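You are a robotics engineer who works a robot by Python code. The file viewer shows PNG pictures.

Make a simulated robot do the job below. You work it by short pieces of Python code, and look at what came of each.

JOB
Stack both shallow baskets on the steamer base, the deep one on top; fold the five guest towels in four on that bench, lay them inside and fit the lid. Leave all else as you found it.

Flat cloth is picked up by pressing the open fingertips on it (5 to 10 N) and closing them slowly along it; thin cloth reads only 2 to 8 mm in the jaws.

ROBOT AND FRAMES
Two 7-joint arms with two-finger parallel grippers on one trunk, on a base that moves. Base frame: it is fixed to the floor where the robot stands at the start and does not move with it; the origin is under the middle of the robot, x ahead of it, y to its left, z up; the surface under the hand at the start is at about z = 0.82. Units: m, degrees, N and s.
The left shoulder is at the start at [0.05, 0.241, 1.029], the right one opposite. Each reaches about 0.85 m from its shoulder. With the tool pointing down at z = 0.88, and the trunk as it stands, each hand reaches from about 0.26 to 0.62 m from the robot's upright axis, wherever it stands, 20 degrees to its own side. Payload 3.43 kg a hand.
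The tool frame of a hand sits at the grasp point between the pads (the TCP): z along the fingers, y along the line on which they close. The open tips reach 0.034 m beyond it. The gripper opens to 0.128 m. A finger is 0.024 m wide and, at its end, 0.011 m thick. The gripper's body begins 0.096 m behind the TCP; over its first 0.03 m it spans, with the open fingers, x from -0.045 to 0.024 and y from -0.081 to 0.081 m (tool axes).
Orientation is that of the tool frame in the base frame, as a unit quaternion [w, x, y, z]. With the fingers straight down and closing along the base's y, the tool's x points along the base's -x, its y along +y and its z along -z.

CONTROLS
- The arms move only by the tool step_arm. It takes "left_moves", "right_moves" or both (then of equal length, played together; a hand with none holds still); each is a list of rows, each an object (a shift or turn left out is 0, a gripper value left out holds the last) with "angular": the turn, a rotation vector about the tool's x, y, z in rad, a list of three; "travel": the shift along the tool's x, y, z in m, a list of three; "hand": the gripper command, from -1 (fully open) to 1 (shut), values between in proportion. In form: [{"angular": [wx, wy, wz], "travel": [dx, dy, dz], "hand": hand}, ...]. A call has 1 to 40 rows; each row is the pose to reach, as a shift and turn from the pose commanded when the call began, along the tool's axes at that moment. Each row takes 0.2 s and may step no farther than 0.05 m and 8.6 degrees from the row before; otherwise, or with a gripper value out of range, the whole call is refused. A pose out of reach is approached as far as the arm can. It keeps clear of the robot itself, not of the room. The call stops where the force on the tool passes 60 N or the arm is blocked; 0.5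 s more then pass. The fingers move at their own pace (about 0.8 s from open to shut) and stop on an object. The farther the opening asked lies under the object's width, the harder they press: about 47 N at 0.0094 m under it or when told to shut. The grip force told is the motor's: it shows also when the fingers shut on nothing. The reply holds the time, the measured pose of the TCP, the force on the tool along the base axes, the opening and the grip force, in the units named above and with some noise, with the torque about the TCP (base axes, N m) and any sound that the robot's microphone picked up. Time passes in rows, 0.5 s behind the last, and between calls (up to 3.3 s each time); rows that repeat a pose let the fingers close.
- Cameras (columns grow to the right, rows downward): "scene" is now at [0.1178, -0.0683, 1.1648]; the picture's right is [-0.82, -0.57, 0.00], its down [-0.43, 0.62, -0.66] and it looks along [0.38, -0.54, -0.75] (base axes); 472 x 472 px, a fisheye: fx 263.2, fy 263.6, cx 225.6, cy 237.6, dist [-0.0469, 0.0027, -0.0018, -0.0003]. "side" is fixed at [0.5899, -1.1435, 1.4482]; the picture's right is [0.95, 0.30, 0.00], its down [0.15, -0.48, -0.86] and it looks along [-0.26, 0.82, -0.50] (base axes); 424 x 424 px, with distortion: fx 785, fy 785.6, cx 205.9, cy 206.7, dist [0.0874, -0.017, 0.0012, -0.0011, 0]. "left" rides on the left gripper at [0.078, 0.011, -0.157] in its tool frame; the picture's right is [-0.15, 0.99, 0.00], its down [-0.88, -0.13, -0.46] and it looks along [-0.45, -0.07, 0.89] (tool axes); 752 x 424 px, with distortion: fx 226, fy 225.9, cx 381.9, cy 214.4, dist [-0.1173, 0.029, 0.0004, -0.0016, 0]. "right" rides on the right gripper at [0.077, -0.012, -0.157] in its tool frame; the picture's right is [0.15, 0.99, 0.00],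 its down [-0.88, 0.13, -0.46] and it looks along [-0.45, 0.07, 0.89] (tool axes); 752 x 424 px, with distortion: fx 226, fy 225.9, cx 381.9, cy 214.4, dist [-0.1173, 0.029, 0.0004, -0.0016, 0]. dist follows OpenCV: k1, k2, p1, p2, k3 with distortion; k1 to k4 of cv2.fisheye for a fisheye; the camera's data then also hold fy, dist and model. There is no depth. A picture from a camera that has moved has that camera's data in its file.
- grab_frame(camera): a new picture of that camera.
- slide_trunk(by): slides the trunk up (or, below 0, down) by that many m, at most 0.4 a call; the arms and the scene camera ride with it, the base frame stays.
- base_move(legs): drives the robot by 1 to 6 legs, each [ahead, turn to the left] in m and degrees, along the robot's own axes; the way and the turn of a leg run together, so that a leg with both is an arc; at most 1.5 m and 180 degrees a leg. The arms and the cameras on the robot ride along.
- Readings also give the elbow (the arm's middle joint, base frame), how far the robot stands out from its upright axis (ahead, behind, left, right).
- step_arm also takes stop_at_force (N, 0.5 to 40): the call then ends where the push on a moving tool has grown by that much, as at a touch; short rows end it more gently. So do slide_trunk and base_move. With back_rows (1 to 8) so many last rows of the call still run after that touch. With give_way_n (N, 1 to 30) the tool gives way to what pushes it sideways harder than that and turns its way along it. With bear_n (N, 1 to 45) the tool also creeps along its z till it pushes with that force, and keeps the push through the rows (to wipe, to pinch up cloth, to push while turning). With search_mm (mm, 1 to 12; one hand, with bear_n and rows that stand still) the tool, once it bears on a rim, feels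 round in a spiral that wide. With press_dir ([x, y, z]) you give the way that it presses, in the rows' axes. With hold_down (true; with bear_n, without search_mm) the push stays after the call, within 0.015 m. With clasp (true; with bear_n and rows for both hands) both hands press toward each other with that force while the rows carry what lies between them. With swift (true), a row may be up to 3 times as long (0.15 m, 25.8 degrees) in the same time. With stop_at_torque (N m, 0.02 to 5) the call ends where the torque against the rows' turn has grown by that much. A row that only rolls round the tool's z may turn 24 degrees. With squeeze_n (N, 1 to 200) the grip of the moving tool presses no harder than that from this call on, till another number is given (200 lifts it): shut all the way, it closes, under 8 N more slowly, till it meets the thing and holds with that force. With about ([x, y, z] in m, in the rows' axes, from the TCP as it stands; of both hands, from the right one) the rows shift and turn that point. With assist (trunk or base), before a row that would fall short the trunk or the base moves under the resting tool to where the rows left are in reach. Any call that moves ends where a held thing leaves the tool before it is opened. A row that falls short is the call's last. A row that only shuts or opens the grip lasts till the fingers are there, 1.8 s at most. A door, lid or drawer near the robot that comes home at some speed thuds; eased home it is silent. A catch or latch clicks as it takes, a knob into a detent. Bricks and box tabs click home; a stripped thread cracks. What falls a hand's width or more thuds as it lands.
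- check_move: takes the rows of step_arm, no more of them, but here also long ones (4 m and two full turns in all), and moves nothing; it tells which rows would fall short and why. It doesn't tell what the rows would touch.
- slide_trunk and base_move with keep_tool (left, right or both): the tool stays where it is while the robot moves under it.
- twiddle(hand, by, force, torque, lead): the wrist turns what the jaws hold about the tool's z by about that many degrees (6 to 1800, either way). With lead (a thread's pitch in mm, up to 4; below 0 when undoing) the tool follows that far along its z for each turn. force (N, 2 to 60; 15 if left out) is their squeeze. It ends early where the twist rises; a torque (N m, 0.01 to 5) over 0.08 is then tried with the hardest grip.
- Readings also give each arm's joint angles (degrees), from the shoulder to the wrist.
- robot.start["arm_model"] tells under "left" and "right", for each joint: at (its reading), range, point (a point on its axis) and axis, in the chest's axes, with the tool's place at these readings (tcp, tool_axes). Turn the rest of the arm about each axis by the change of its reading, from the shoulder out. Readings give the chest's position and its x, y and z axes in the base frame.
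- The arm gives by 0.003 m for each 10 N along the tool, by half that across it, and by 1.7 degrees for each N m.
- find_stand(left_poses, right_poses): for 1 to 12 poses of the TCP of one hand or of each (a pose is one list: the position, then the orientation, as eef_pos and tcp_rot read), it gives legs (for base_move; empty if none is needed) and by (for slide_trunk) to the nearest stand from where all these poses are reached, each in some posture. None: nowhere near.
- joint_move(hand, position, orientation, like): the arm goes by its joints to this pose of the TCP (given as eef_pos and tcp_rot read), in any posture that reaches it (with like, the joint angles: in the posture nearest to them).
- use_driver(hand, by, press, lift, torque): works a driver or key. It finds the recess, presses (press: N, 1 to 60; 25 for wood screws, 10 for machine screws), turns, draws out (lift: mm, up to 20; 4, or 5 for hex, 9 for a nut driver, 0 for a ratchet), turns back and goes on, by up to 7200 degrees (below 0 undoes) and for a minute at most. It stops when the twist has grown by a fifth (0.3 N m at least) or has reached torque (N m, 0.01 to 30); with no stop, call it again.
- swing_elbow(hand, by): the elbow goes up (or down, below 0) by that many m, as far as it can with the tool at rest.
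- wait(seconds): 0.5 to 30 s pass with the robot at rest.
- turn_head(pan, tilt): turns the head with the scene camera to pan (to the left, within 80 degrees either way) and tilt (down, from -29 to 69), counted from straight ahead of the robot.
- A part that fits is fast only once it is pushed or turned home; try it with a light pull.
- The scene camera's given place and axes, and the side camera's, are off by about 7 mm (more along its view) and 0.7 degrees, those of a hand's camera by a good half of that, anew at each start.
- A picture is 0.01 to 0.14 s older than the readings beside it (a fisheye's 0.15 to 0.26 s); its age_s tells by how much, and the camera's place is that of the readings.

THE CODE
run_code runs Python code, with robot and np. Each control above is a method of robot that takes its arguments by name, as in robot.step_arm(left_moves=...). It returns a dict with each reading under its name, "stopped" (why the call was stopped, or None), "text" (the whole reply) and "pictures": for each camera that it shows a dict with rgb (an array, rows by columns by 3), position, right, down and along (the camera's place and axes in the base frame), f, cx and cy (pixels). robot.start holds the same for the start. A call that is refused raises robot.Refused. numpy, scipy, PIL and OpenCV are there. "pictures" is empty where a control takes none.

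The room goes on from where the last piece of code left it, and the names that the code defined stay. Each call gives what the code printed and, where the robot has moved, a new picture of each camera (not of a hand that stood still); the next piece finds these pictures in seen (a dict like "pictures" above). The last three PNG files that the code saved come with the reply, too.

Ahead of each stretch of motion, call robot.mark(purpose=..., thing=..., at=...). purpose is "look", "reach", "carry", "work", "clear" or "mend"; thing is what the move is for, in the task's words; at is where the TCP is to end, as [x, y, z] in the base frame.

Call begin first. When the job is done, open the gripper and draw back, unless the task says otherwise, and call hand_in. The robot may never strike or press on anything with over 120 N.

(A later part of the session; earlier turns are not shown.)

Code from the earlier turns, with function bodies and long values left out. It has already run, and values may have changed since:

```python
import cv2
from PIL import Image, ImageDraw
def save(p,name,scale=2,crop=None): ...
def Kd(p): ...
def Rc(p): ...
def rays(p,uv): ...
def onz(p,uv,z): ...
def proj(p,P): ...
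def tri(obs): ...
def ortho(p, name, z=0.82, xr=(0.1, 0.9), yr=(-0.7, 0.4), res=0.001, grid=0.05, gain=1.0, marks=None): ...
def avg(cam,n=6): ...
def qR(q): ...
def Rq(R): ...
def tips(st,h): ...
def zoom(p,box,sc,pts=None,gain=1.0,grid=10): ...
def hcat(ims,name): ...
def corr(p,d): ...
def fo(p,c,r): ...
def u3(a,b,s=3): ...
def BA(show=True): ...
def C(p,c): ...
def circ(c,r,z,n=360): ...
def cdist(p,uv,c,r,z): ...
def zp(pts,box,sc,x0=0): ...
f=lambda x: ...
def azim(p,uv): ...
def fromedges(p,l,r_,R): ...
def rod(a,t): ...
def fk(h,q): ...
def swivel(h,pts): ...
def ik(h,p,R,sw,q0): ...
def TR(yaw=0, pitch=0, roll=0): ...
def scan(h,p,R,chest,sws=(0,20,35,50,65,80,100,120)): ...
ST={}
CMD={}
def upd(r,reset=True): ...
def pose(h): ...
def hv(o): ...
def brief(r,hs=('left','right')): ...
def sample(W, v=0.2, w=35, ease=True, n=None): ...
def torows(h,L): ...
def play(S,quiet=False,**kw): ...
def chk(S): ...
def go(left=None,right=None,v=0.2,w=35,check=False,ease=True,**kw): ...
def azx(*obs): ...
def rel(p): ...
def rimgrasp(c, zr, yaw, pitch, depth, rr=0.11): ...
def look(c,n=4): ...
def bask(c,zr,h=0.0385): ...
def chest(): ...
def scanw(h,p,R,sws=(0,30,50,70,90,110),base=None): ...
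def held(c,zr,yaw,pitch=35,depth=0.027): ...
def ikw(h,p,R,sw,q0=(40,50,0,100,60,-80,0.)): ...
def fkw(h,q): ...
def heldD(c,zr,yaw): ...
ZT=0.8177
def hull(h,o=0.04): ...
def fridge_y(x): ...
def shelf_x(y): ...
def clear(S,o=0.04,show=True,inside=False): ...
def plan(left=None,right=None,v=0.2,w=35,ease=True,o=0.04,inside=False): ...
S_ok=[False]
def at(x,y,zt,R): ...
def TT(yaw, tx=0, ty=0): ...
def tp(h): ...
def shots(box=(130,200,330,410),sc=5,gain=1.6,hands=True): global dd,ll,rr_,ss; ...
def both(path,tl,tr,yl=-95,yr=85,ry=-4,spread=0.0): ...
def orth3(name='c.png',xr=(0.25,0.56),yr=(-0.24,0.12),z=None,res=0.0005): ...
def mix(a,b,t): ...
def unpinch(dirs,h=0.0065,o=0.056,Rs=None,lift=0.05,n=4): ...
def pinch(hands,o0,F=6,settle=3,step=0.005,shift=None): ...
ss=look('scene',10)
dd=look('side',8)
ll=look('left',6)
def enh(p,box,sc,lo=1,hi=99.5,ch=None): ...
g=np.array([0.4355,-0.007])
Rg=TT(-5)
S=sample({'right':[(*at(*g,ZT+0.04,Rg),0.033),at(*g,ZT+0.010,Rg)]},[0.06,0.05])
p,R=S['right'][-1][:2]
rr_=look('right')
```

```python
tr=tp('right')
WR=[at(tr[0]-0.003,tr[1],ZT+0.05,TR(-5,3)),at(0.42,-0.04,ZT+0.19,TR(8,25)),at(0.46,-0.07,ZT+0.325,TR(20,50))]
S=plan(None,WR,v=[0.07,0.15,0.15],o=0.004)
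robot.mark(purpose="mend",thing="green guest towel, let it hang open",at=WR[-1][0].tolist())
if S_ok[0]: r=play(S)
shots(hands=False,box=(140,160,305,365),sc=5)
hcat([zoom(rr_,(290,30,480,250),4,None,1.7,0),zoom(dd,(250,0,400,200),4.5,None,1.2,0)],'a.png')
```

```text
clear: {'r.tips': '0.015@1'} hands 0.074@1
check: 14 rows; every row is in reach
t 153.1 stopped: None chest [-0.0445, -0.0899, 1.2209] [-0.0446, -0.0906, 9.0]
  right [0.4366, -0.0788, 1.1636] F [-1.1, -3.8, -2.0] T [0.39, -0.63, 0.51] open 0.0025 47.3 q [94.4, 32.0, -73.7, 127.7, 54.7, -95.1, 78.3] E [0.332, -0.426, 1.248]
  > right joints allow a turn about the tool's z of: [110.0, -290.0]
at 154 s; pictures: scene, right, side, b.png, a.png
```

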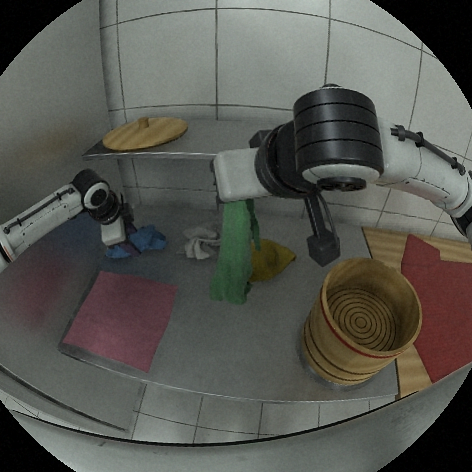

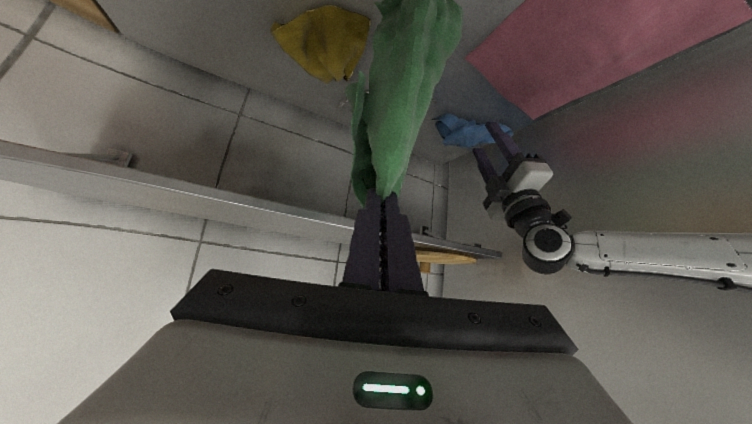

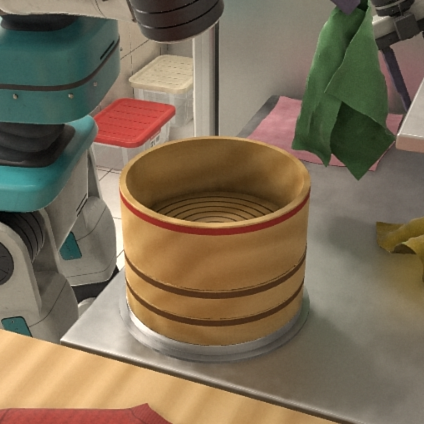

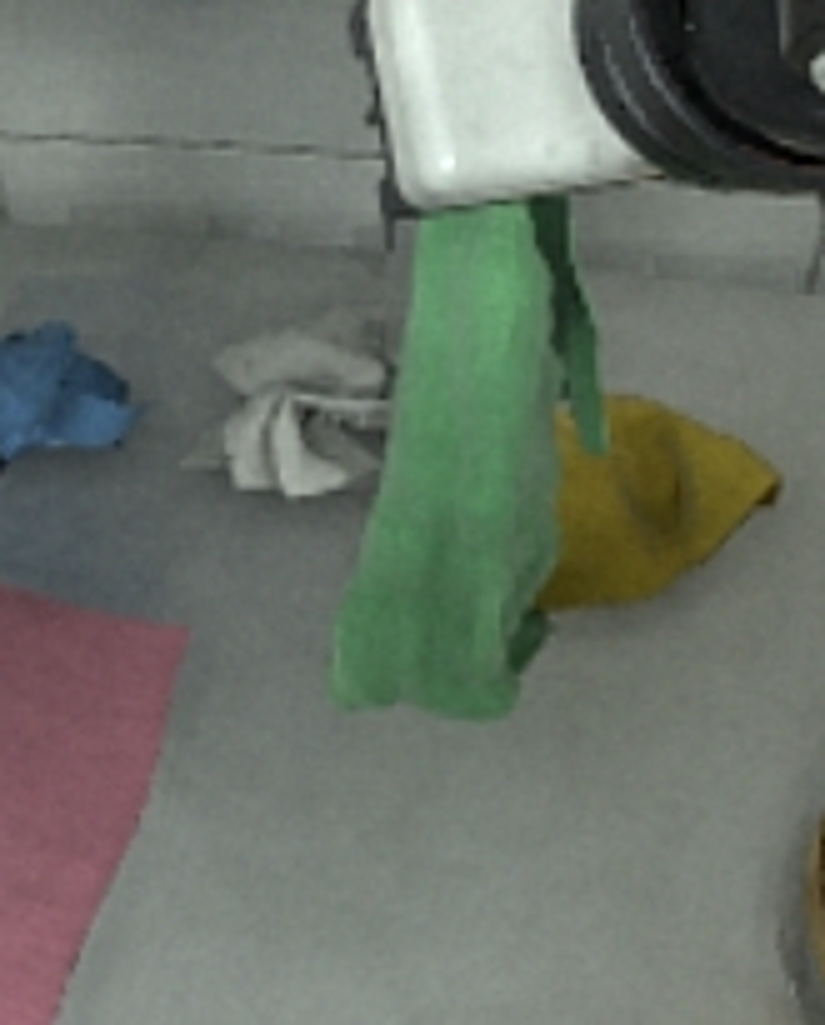

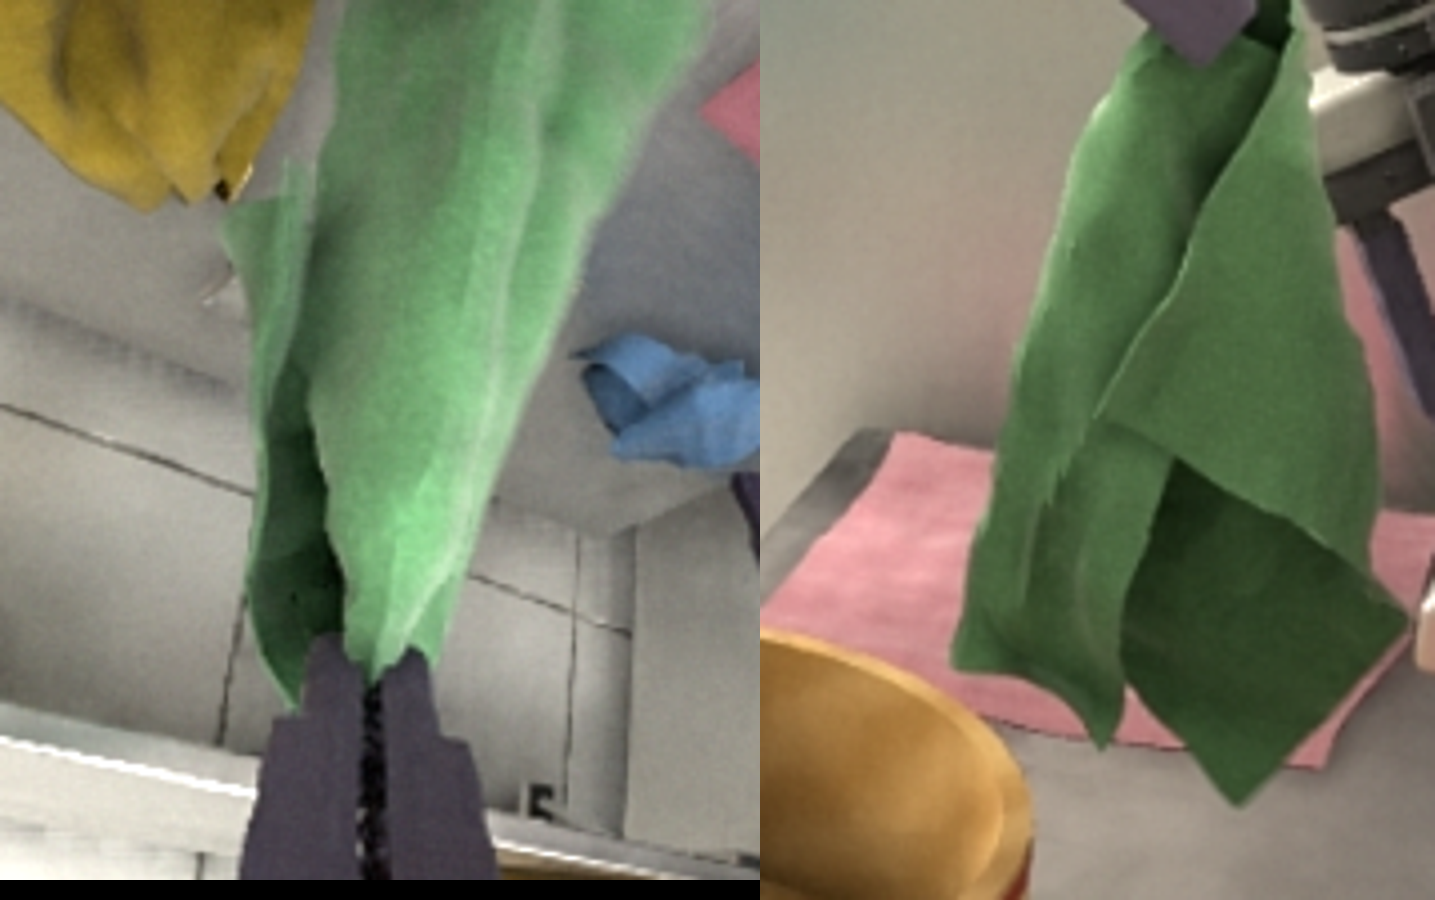

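```python
shots(hands=False,box=(190,190,290,320),sc=8)
zoom(ss,(195,190,285,315),8,None,1.7).save('b.png')
hcat([zoom(dd,(280,0,400,190),5,None,1.2),zoom(rr_,(330,0,480,130),5,None,1.5)],'a.png'); save(ll,'c.png',1.6)
def epi(pa,uv,pb,zs=(0.85,1.15)):
    return proj(pb,[onz(pa,[uv],z)[0] for z in np.linspace(*zs,7)]).round(0).tolist()
for n,uv in(('C2',(324.5,91.5)),('C3',(356,178.5)),('C4',(325.5,166))):
    v=rays(dd,[uv])[0]; P=np.array([dd['position']+v*(y-dd['position'][1])/v[1] for y in(-0.12,-0.09,-0.06,-0.03,0.0)]); print(n,P.round(3).tolist(),proj(ss,P).round(0).tolist(),proj(rr_,P).round(0).tolist())
```

```text
C2 [[0.441, -0.12, 1.034], [0.437, -0.09, 1.022], [0.433, -0.06, 1.009], [0.428, -0.03, 0.997], [0.424, 0.0, 0.985]] [[262.0, 249.0], [245.0, 255.0], [229.0, 260.0], [213.0, 266.0], [197.0, 271.0]] [[353.0, 71.0], [387.0, 72.0], [417.0, 73.0], [444.0, 74.0], [468.0, 76.0]]
C3 [[0.496, -0.12, 0.905], [0.494, -0.09, 0.889], [0.491, -0.06, 0.873], [0.488, -0.03, 0.857], [0.485, 0.0, 0.841]] [[256.0, 272.0], [242.0, 276.0], [230.0, 281.0], [217.0, 285.0], [205.0, 289.0]] [[355.0, 27.0], [379.0, 29.0], [400.0, 30.0], [419.0, 31.0], [437.0, 33.0]]
C4 [[0.451, -0.12, 0.919], [0.447, -0.09, 0.903], [0.443, -0.06, 0.888], [0.439, -0.03, 0.872], [0.435, 0.0, 0.857]] [[256.0, 283.0], [242.0, 289.0], [228.0, 294.0], [215.0, 298.0], [202.0, 303.0]] [[367.0, 1.0], [394.0, 3.0], [418.0, 5.0], [440.0, 8.0], [460.0, 10.0]]
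at 156 s; pictures: b.png, a.png, c.png
```

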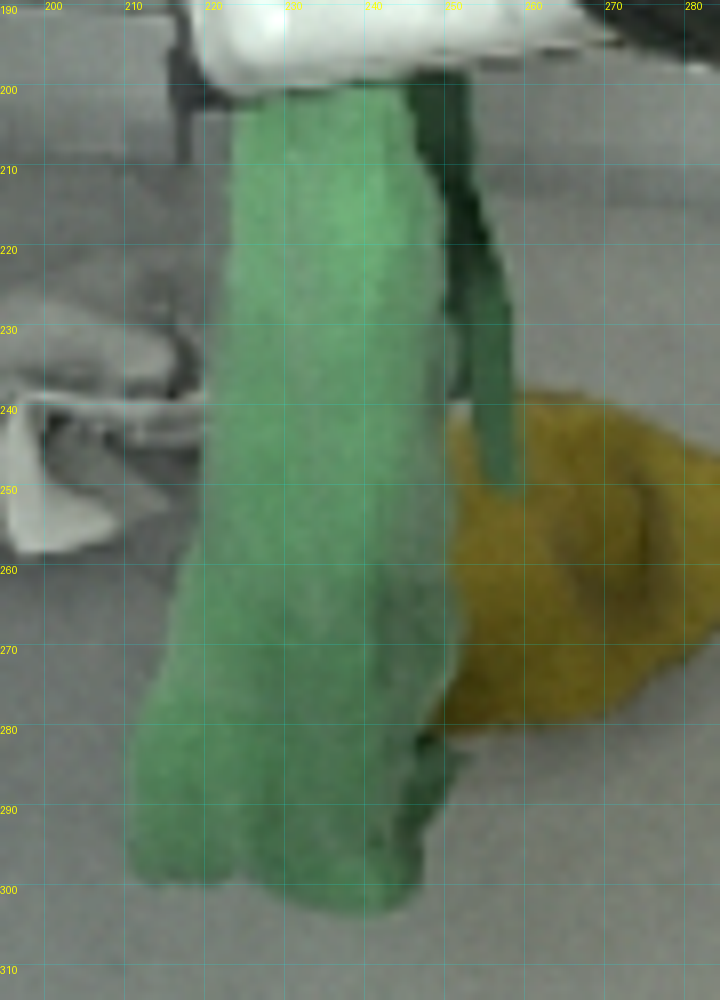

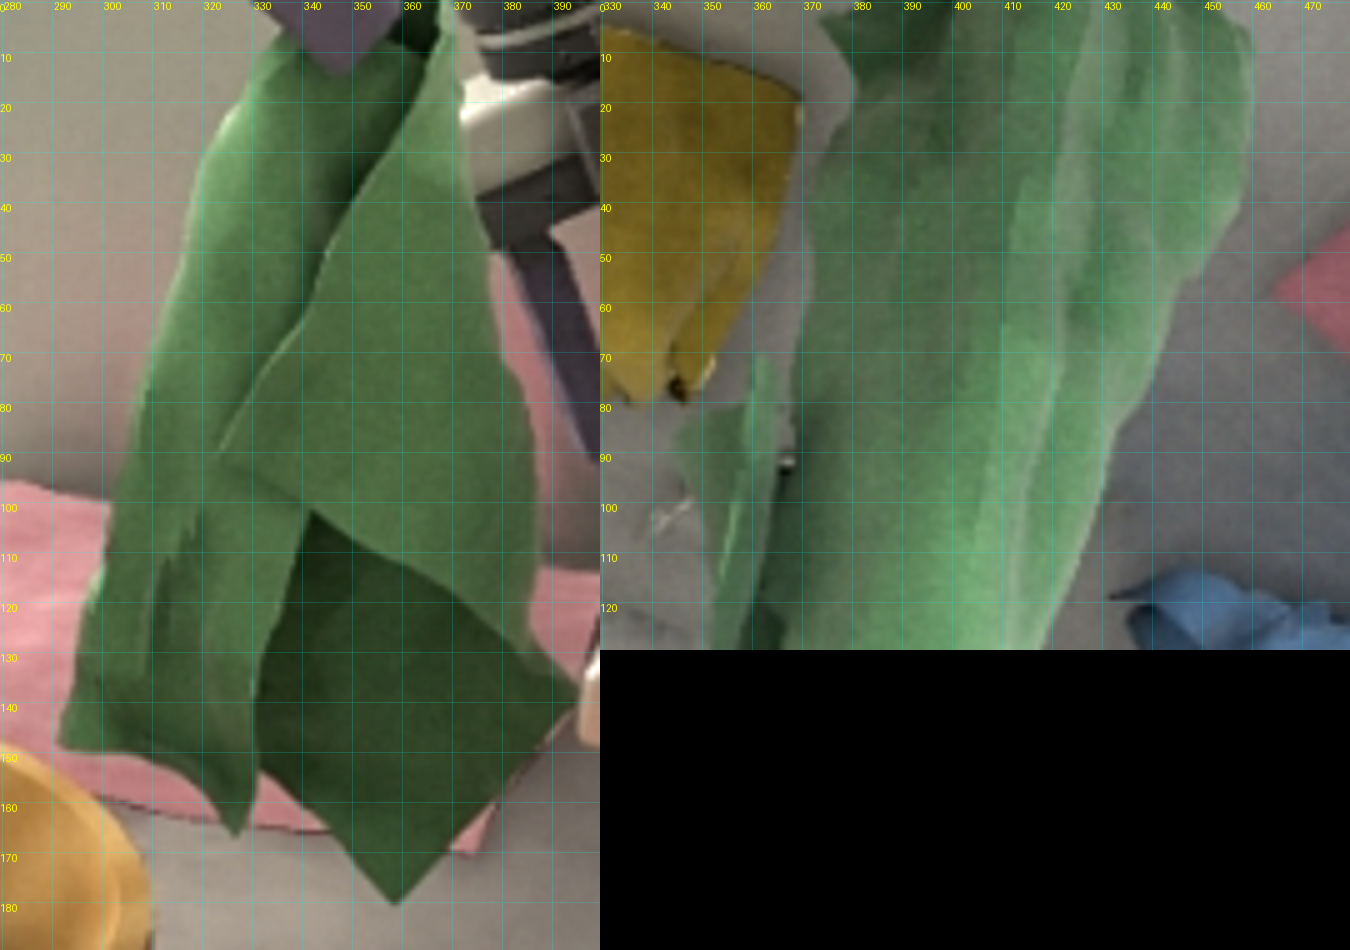

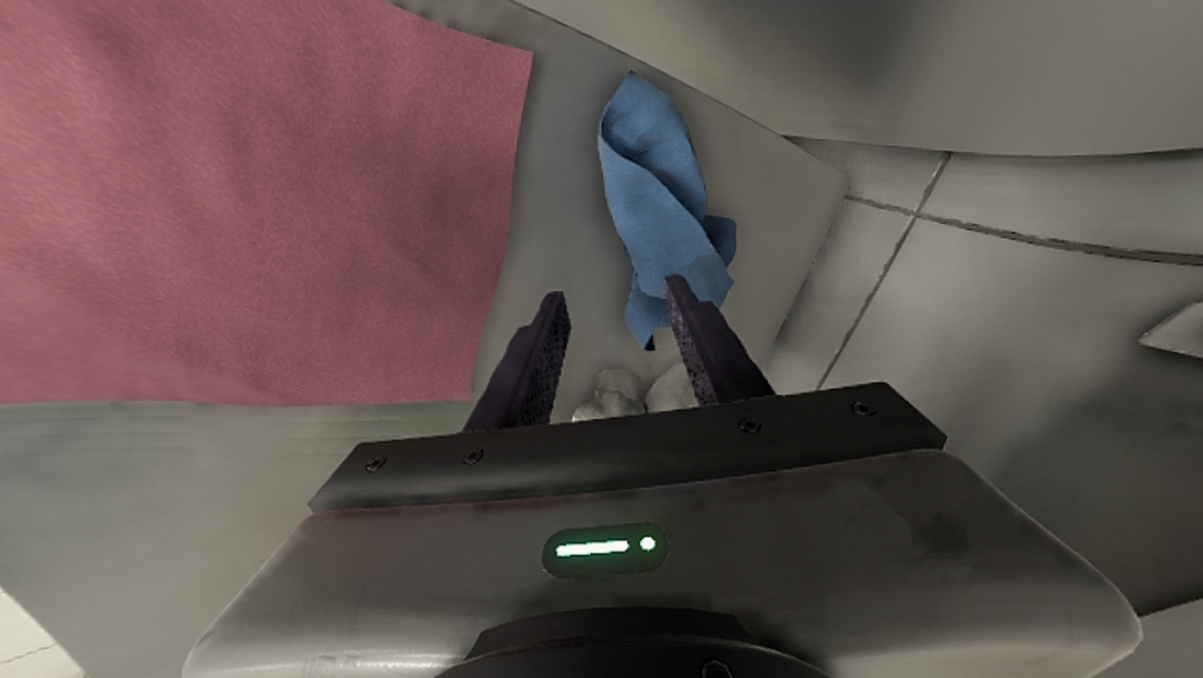

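```python
robot.mark(purpose="mend",thing="green guest towel, second corner",at=[0.43,-0.02,1.01])
r=upd(robot.swing_elbow(hand='left',by=-0.13)); brief(r,('left',)); print(swivel('left',fk('left',ST['left_joint angles'])[2]))
WL=[(*at(0.51,0.17,0.94,TR(-40,40)),0.04),at(0.43,0.10,0.985,TR(-28,65))]
WR=[at(0.475,-0.04,1.135,TR(9,50)),at(0.495,-0.01,1.12,TR(-5,50))]
S=plan(WL,WR,v=0.12,w=30,o=0.04)
if S_ok[0]: r=play(S)
print(swivel('left',fk('left',ST['left_joint angles'])[2]))
```

```text
t 157.5 stopped: None chest [-0.0445, -0.0899, 1.2244] [-0.0446, -0.0906, 9.0]
  left [0.5605, 0.2005, 0.9345] F [-0.4, 0.1, 0.8] T [0.01, -0.03, -0.13] open 0.0561 0.0 q [47.7, 15.4, -26.7, 77.6, 26.8, -91.4, -55.9] E [0.19, 0.264, 1.035]
29.84861615117592
clear: {'l.shelf': '0.057@1', 'l.elbowworst': '-0.077@13'} hands 0.108@14
check: 14 rows; every row is in reach
t 161.1 stopped: None chest [-0.0446, -0.0898, 1.2243] [-0.0446, -0.0906, 9.0]
  left [0.4028, 0.115, 0.9991] F [-0.4, 1.7, 0.2] T [0.06, 0.12, -0.4] open 0.04 0.0 q [-1.0, 1.6, 4.2, 132.7, 38.4, -76.0, -29.2] E [-0.018, 0.168, 0.914]
  right [0.4686, -0.0074, 1.1418] F [0.1, -2.5, -2.6] T [0.27, -0.66, 0.69] open 0.0025 47.0 q [103.4, 5.8, -90.1, 101.2, 55.1, -103.5, 103.4] E [0.341, -0.287, 1.296]
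  > left joints allow a turn about the tool's z of: [290.0, -10.0]
  > right joints allow a turn about the tool's z of: [80.0, -280.0]
1.8466819555561202
at 161 s; pictures: scene, right, left, side
```

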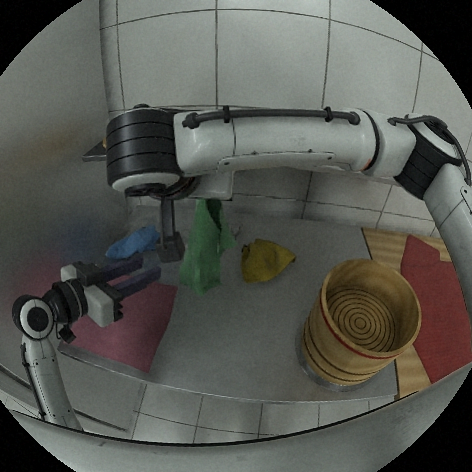

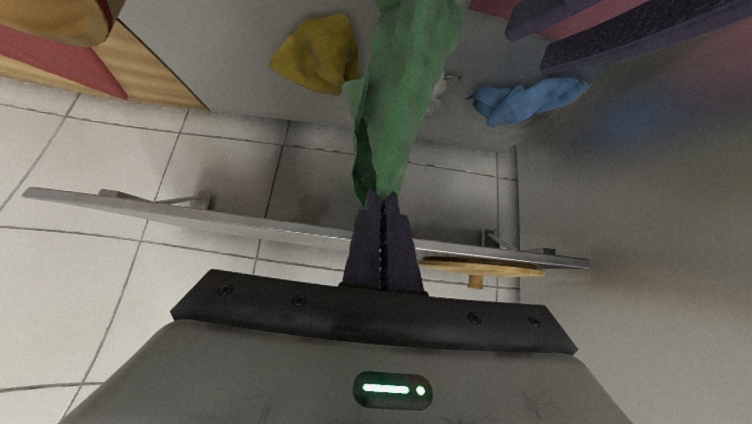

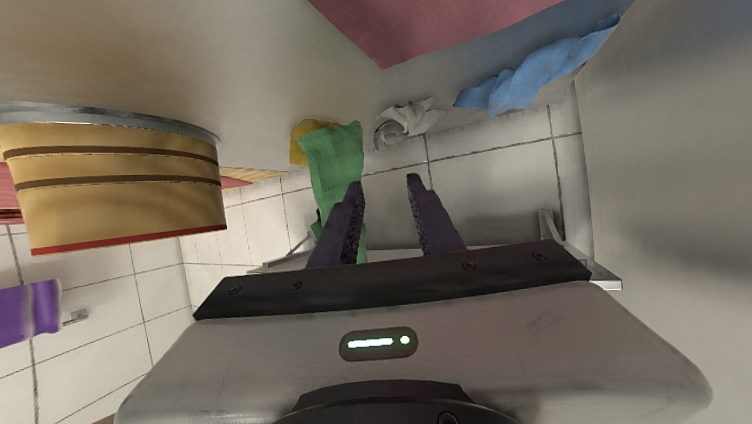

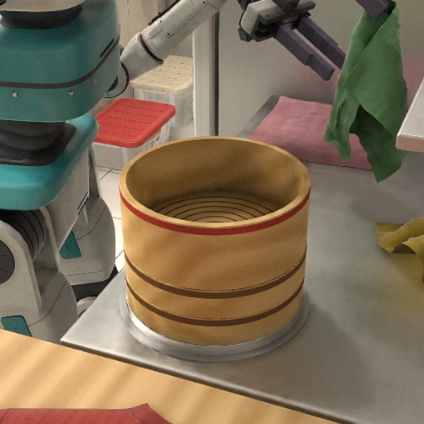

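```python
ll=look('left',6); rr_=look('right',6); ss=look('scene',6); dd=look('side',6)
hcat([zoom(dd,(310,0,424,190),5,None,1.25),zoom(rr_,(330,30,440,210),5,None,1.5)],'a.png')
hcat([zoom(ss,(175,190,245,300),9,None,1.7),zoom(ll,(285,110,385,270),6,None,1.5)],'b.png')
```

```text
at 163 s; pictures: a.png, b.png
```

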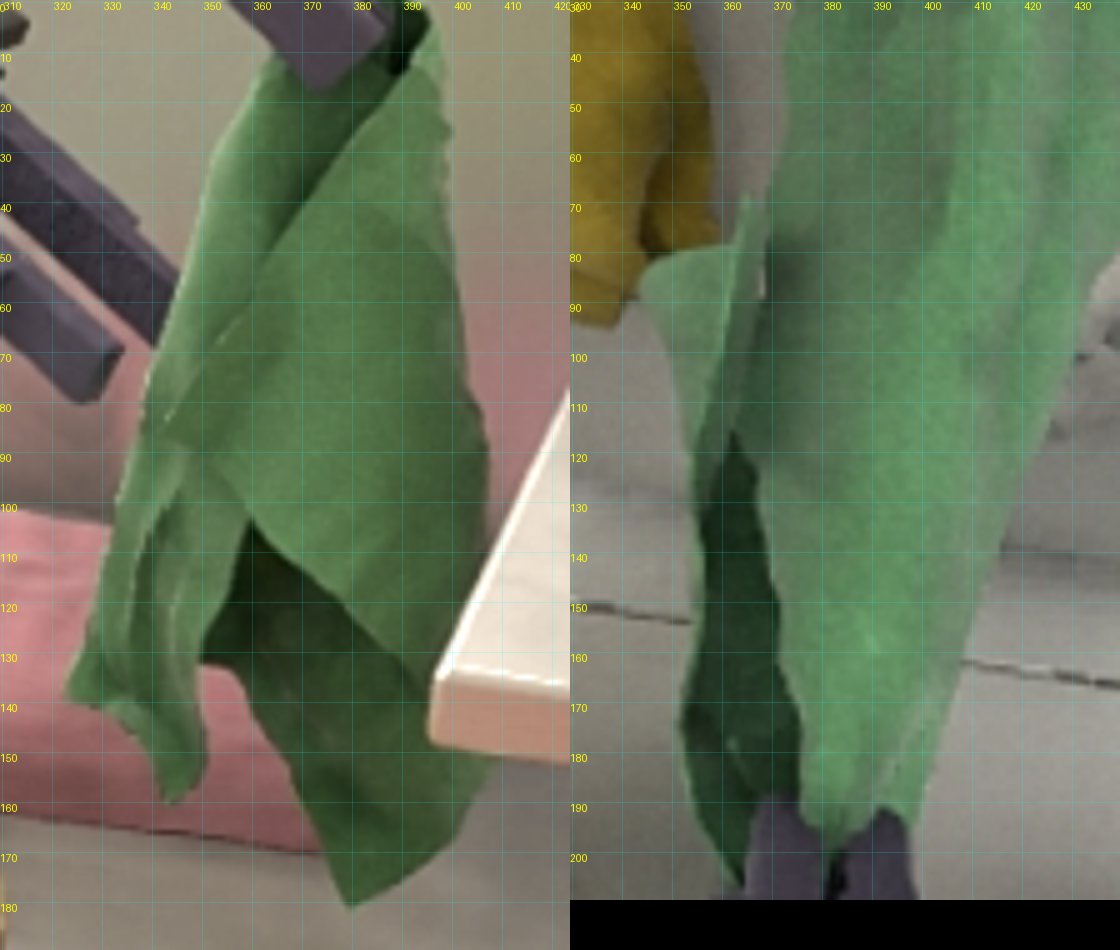

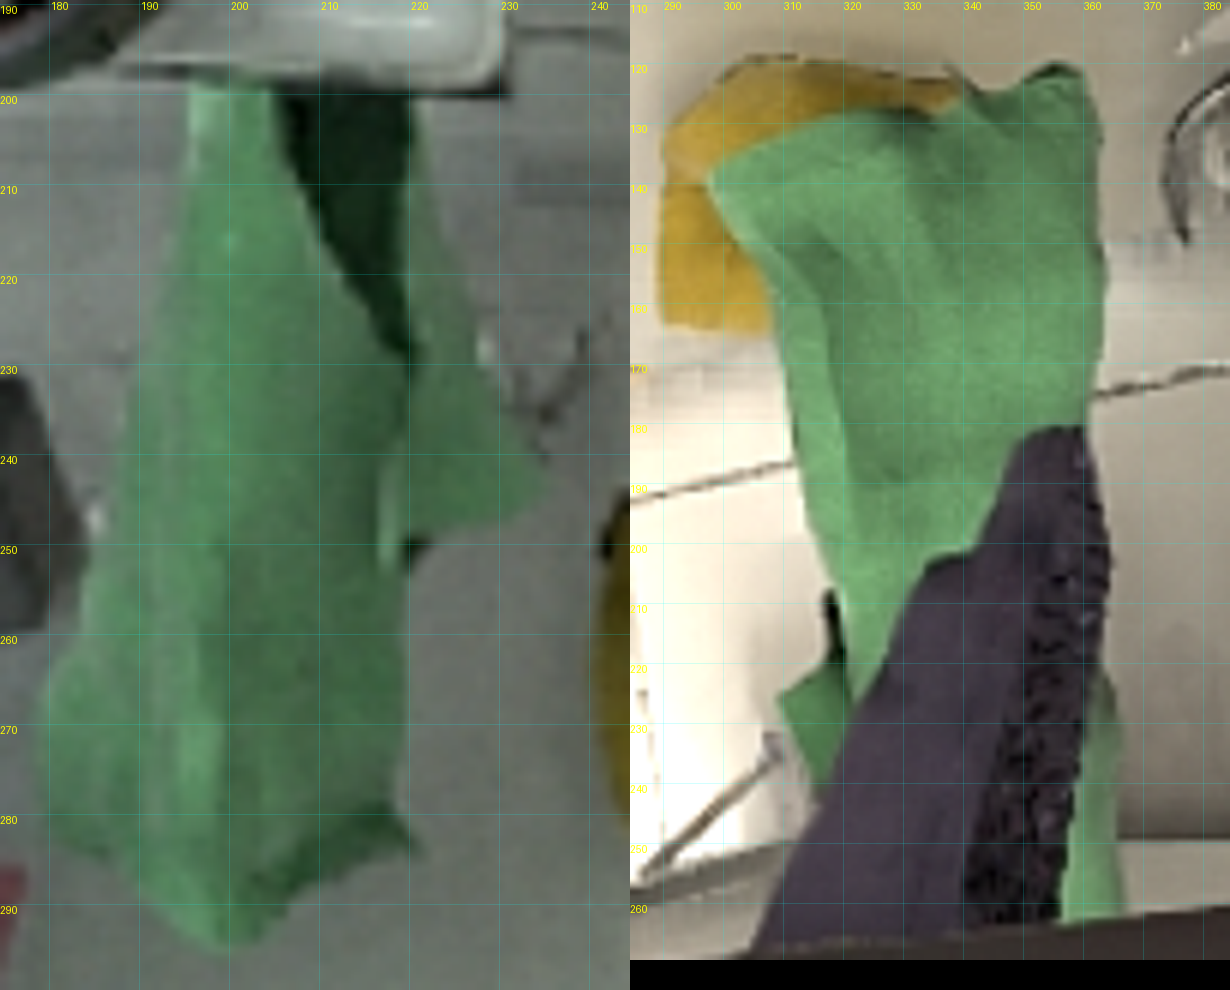

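```python
X,e=tri([(dd,(341.5,85.5)),(rr_,(365,68)),(ss,(217.5,253)),(ll,(308.7,225.3))]); print(X.round(4),np.round(e,4))
print(tri([(dd,(341.5,85.5)),(rr_,(365,68)),(ss,(217.5,253))]))
def curve3(pa,ua,pb,ub):
    # points of image curve ua (in pa) matched to the polyline ub (in pb)
    ub=np.array(ub,float); dense=np.vstack([np.linspace(ub[i],ub[i+1],60) for i in range(len(ub)-1)]); out=[]
    for uv in ua:
        c=[tri([(pa,uv),(pb,q)]) for q in dense]; i=int(np.argmin([x[1][0] for x in c])); out.append([*c[i][0].round(4),round(c[i][1][0],4)])
    return np.array(out)
print('link edge',curve3(dd,[(352,67),(362,52),(372,38),(385,22)],rr_,[(365,68),(361,95),(355,120),(355,150),(352,172),(358,195)]))
print('other edge',curve3(dd,[(350,93),(360,103),(378,119),(396,136)],ss,[(217.5,253),(220,249.5),(227,248.5),(235,244)]))
print('C4',tri([(dd,(344.5,160)),(ll,(297,139)),(ss,(200,294))]),'C3',tri([(dd,(380,181)),(ss,(221,284.5))]))
```

```text
[ 0.4531 -0.0365  1.0111] [0.001  0.     0.001  0.0003]
(array([ 0.45294978, -0.03657922,  1.01126971]), [0.0009843911431437794, 6.672827047880608e-05, 0.0009775113893088609])
link edge [[ 4.6660e-01 -3.9000e-02  1.0429e+00  1.0000e-04]
 [ 4.7870e-01 -3.9500e-02  1.0668e+00  1.0000e-04]
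 [ 4.9060e-01 -3.9400e-02  1.0884e+00  0.0000e+00]
 [ 5.0550e-01 -3.3300e-02  1.1107e+00  0.0000e+00]]
other edge [[ 4.6840e-01 -4.8300e-02  1.0065e+00  0.0000e+00]
 [ 4.8560e-01 -6.1800e-02  9.9820e-01  0.0000e+00]
 [ 5.1370e-01 -6.9100e-02  9.7890e-01  7.0000e-04]
 [ 5.4110e-01 -6.8300e-02  9.5420e-01  1.8000e-03]]
C4 (array([ 0.44963108, -0.01045011,  0.88783909]), [0.018874296759658547, 0.019246439700786967, 0.017420151450889043]) C3 (array([ 0.5152864 , -0.03316623,  0.84961916]), [0.013577510544871794, 0.013577510544871798])
at 163 s; pictures: none, as the robot has not moved
```

```python
C2=X.copy(); az=-13; t_=np.array([np.cos(np.radians(az)),np.sin(np.radians(az)),0]); n_=np.array([-t_[1],t_[0],0]); RL=TR(az,84)
def pt(t,n,z): return C2+t*t_+n*n_+np.array([0,0,z])
WL=[(*at(0.405,0.03,0.975,TR(-20,76)),0.036),at(*pt(-0.045,-0.024,-0.043),RL),at(*pt(0.026,-0.024,-0.043),RL),at(*pt(0.034,-0.011,-0.034),RL),at(*pt(0.036,-0.011,0.002),RL)]
S=plan(WL,None,v=[0.12,0.1,0.07,0.03,0.04],w=30,o=0.036)
if S_ok[0]: r=play(S)
def four(P,hw=45,sc=5,name='a.png',gain=1.5,n=4):
    global ll,rr_,ss,dd
    ll=look('left',n); rr_=look('right',n); ss=look('scene',n); dd=look('side',n); ims=[]
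    for p,k in((ll,1.3),(rr_,1.3),(ss,0.8),(dd,1.0)):
        u,v=proj(p,P)[0]; w=hw*k; H_,W_=p['rgb'].shape[:2]; u=np.clip(u,w,W_-w); v=np.clip(v,w,H_-w)
        ims.append(zoom(p,(int(u-w),int(v-w),int(u+w),int(v+w)),700/(2*w),None,gain if p is not dd else 1.2))
    o=Image.new('RGB',(1400,1400))
    for i,im in enumerate(ims): o.paste(im,(700*(i%2),700*(i//2)))
    o.save(name)
four(C2+[0.02,0,0])
```

```text
clear: {'l.elbowworst': '-0.074@1'} hands 0.077@22
check: 22 rows; every row is in reach
  ! left off by 0.1694 24.3
t 165.8 stopped: stopped in row 1 (left hand): the arm was blocked; the commanded pose is now the measured one chest [-0.0446, -0.0899, 1.225] [-0.0445, -0.0905, 9.0]
  left [0.4024, 0.1129, 0.9976] F [-0.6, 3.6, -0.1] T [-0.13, 0.09, -0.58] open 0.04 0.1 q [17.0, 57.5, -37.0, 132.6, 29.3, -38.8, 29.8] E [-0.003, 0.418, 1.061]
  > left joints allow a turn about the tool's z of: [290.0, -190.0]
  > the left forearm leant on something, up to 17 N
  > stops so far: 1
  > stopped in row 1 (left hand): the arm was blocked; the commanded pose is now the measured one
at 166 s; pictures: scene, side, a.png
```

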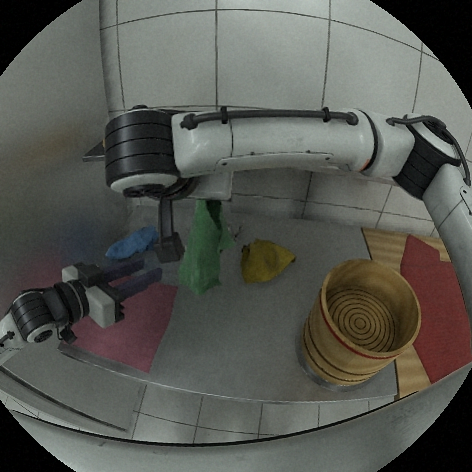

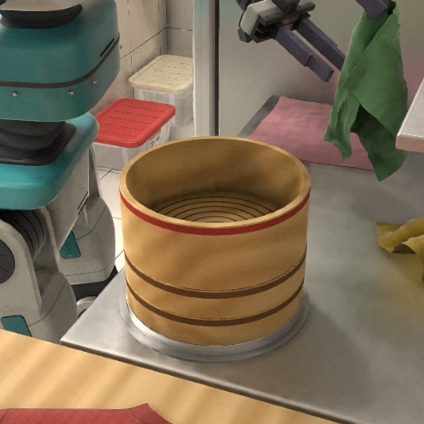

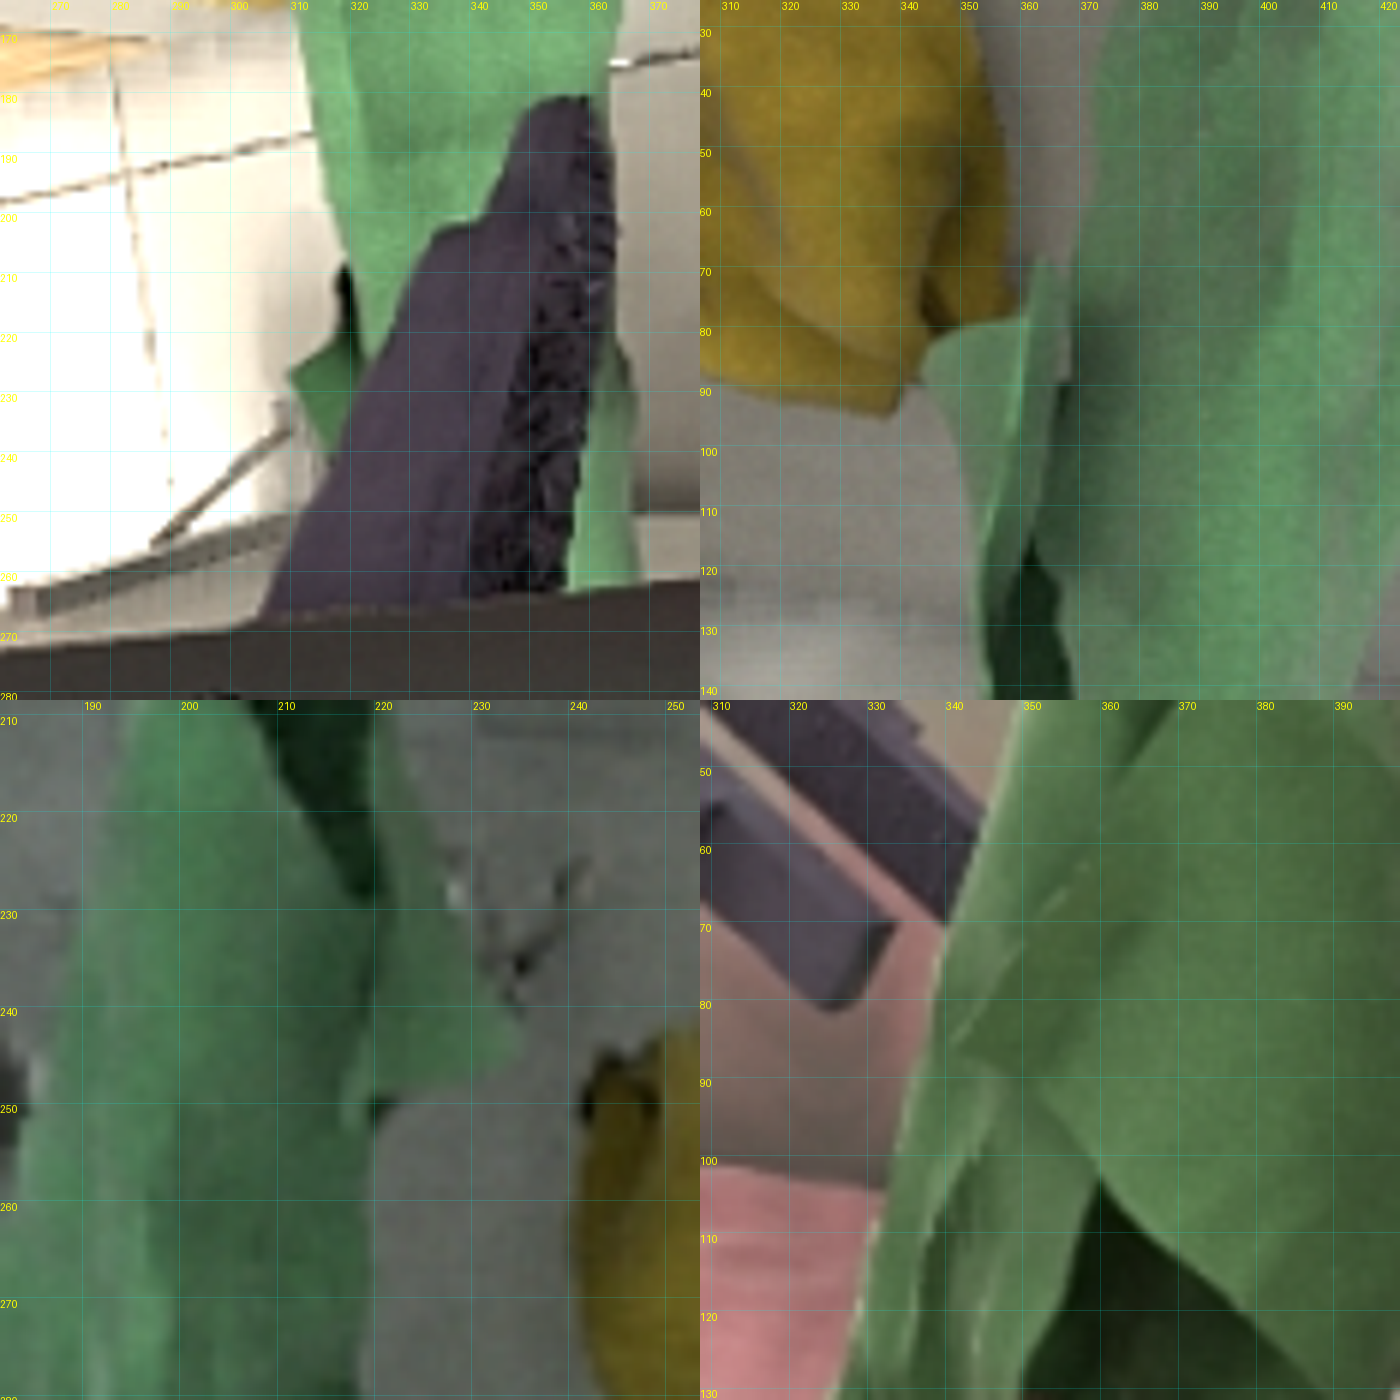

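```python
robot.mark(purpose="mend",thing="left elbow off the fridge",at=ST['left_eef_pos'])
r=upd(robot.swing_elbow(hand='left',by=-0.125)); brief(r,('left',)); print(swivel('left',fk('left',ST['left_joint angles'])[2]))
for pp_,RR in(at(0.475,0.012,1.012,TR(-35,84)),at(0.42,0.035,0.968,TR(-35,84)),at(0.486,-0.055,1.013,TR(-13,84))): scanw('left',pp_,RR,(0,15,30,45))
```

```text
t 167.8 stopped: None chest [-0.0445, -0.0897, 1.2246] [-0.0446, -0.0906, 9.0]
  left [0.402, 0.1133, 0.9974] F [-1.2, 1.4, -0.7] T [-0.09, -0.11, -0.3] open 0.04 0.0 q [-0.9, 22.0, -6.0, 132.6, 40.7, -62.4, -11.8] E [-0.033, 0.271, 0.936]
  > stops so far: 1
24.51407054423516
left [0.447 0.031 1.016]
   0:m23 q[-1, 0, -7, 120, 52, -50, -44] E(-0.02,0.16,0.91)
   15:m24 q[1, 13, -15, 120, 50, -39, -32] E(-0.02,0.22,0.92)
   30:m24 q[6, 25, -24, 120, 45, -30, -16] E(-0.00,0.28,0.94)
   45:m24 q[13, 36, -36, 120, 30, -21, 8] E(0.02,0.34,0.98)
left [0.392 0.054 0.972]
   0:m21 q[-14, 0, 0, 123, 64, -49, -59] E(-0.09,0.15,0.92)
   15:m21 q[-13, 13, -8, 123, 65, -37, -50] E(-0.09,0.22,0.93)
   30:m21 q[-10, 26, -17, 123, 61, -25, -39] E(-0.08,0.28,0.94)
   45:m21 q[-5, 38, -27, 123, 45, -14, -15] E(-0.06,0.34,0.97)
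left [ 0.453 -0.047  1.017]
   0:m22 q[1, 0, -39, 118, -29, -39, 25] E(-0.01,0.14,0.91)
   15:m25 q[9, 9, -48, 118, -34, -45, 42] E(0.03,0.20,0.92)
   30:m25 q[20, 16, -58, 118, -36, -53, 56] E(0.07,0.24,0.94)
   45:m25 q[32, 22, -70, 118, -35, -60, 69] E(0.11,0.28,0.98)
at 168 s; pictures: scene, side
```

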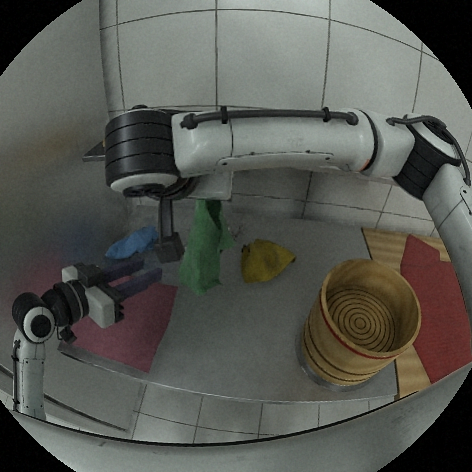

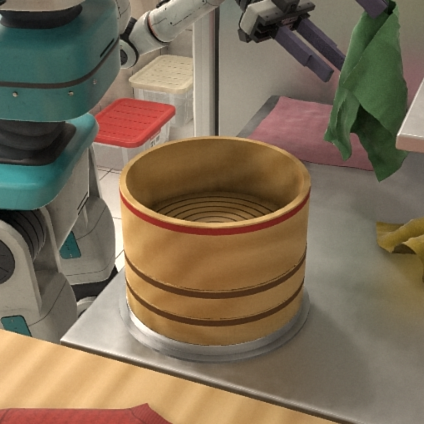

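```python
def jpath(h,p,R,sw,show=True):
    q0=np.array(ST[h+'_joint angles'],float); q1,e,m=ikw(h,p,R,sw,q0); L=[]; Es=[]
    for t in np.linspace(0.1,1,10):
        a,Ra,pts=fkw(h,q0+(q1-q0)*t); L.append((a,Ra,None)); Es.append(pts[3])
    if show:
        print('q',q1.round(),round(e,5),round(m)); print('elbow',np.round(Es,2)[::3].tolist()); print('tips',np.round([a+0.034*Ra[:,2] for a,Ra,_ in L],3).tolist()); clear({h:L})
    return q1
pp_,RR=at(*pt(-0.05,-0.024,-0.043),RL)
q1=jpath('left',pp_,RR,50)
clear({'left':[(pp_,RR,0.036)]})
```

```text
q [ 32.  29. -90. 125. -50. -72.  83.] 0.0 19
elbow [[-0.02, 0.27, 0.94], [0.03, 0.28, 0.95], [0.06, 0.3, 0.96], [0.1, 0.31, 0.99]]
tips [[0.435, 0.077, 0.967], [0.438, 0.058, 0.955], [0.441, 0.041, 0.946], [0.441, 0.027, 0.94], [0.441, 0.014, 0.938], [0.439, 0.002, 0.94], [0.434, -0.01, 0.944], [0.426, -0.022, 0.951], [0.415, -0.035, 0.959], [0.399, -0.049, 0.968]]
clear: {'l.elbowworst': '-0.067@1'} hands 0.078@5
clear: {'l.elbowworst': '0.050@1'} hands 0.127@1
at 168 s; pictures: none, as the robot has not moved
```

```python
p,R=CMD['right']; D=np.array([0.06,-0.005,0.0])
S=plan(None,[(p+D,R)],v=0.05,o=0.004)
if S_ok[0]: r=play(S,quiet=True)
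C2=C2+D; RL=TR(az,76)
pp_,RR=at(*pt(-0.06,-0.024,-0.04),RL)
q1=jpath('left',pp_,RR,48); clear({'left':[(pp_,RR,0.036),(*at(*pt(0.036,-0.011,-0.002),RL),0.036)]})
```

```text
clear: {'r.shelf': '0.043@8'} hands 0.109@1
check: 8 rows; every row is in reach
q [ 33.  25. -76. 122. -30. -68.  69.] 0.0 22
elbow [[-0.02, 0.27, 0.94], [0.03, 0.28, 0.95], [0.07, 0.28, 0.96], [0.11, 0.29, 0.98]]
tips [[0.437, 0.078, 0.974], [0.444, 0.059, 0.967], [0.449, 0.041, 0.961], [0.453, 0.025, 0.957], [0.456, 0.011, 0.955], [0.457, -0.003, 0.955], [0.458, -0.015, 0.957], [0.457, -0.028, 0.96], [0.454, -0.039, 0.965], [0.449, -0.051, 0.971]]
clear: {'l.elbowworst': '-0.069@1'} hands 0.078@5
clear: {'l.elbowworst': '0.051@1'} hands 0.050@2
at 170 s; pictures: scene, right, side
```

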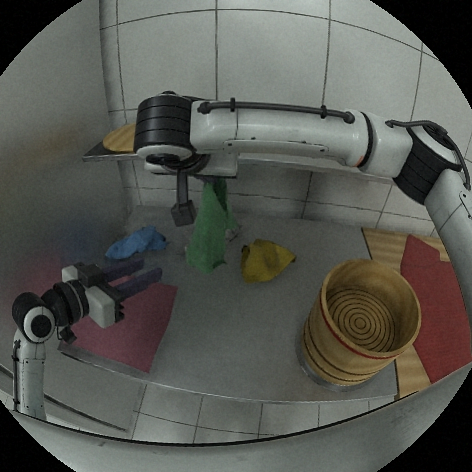

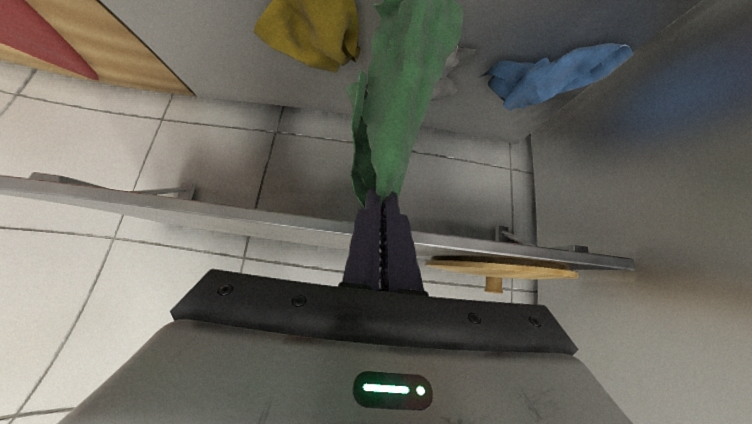

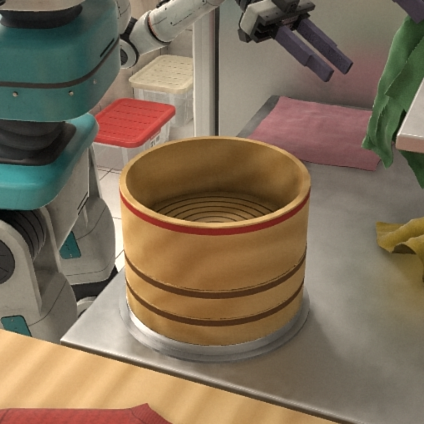

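```python
robot.mark(purpose="mend",thing="green guest towel, second corner",at=at(*pt(0.036,-0.011,-0.002),RL)[0].tolist())
r=upd(robot.joint_move(hand='left',position=pp_.tolist(),orientation=Rq(RR),like=q1.tolist())); brief(r,('left',))
four(C2+[0.0,0,-0.01])
print([ (n,proj(p_,C2)[0].round(1).tolist()) for n,p_ in(('l',ll),('r',rr_),('s',ss),('d',dd))])
```

```text
t 172.4 stopped: None chest [-0.0446, -0.0899, 1.2249] [-0.0446, -0.0906, 9.0]
  left [0.4171, -0.0444, 0.9793] F [-1.1, 0.8, -2.4] T [0.05, -0.41, -0.34] open 0.04 0.0 q [35.3, 25.1, -79.0, 122.3, -30.0, -69.7, 71.8] E [0.12, 0.294, 0.991]
  > stops so far: 1
[('l', [410.6, 213.3]), ('r', [365.4, 68.2]), ('s', [222.1, 232.4]), ('d', [381.9, 91.4])]
at 172 s; pictures: scene, left, side, a.png
```

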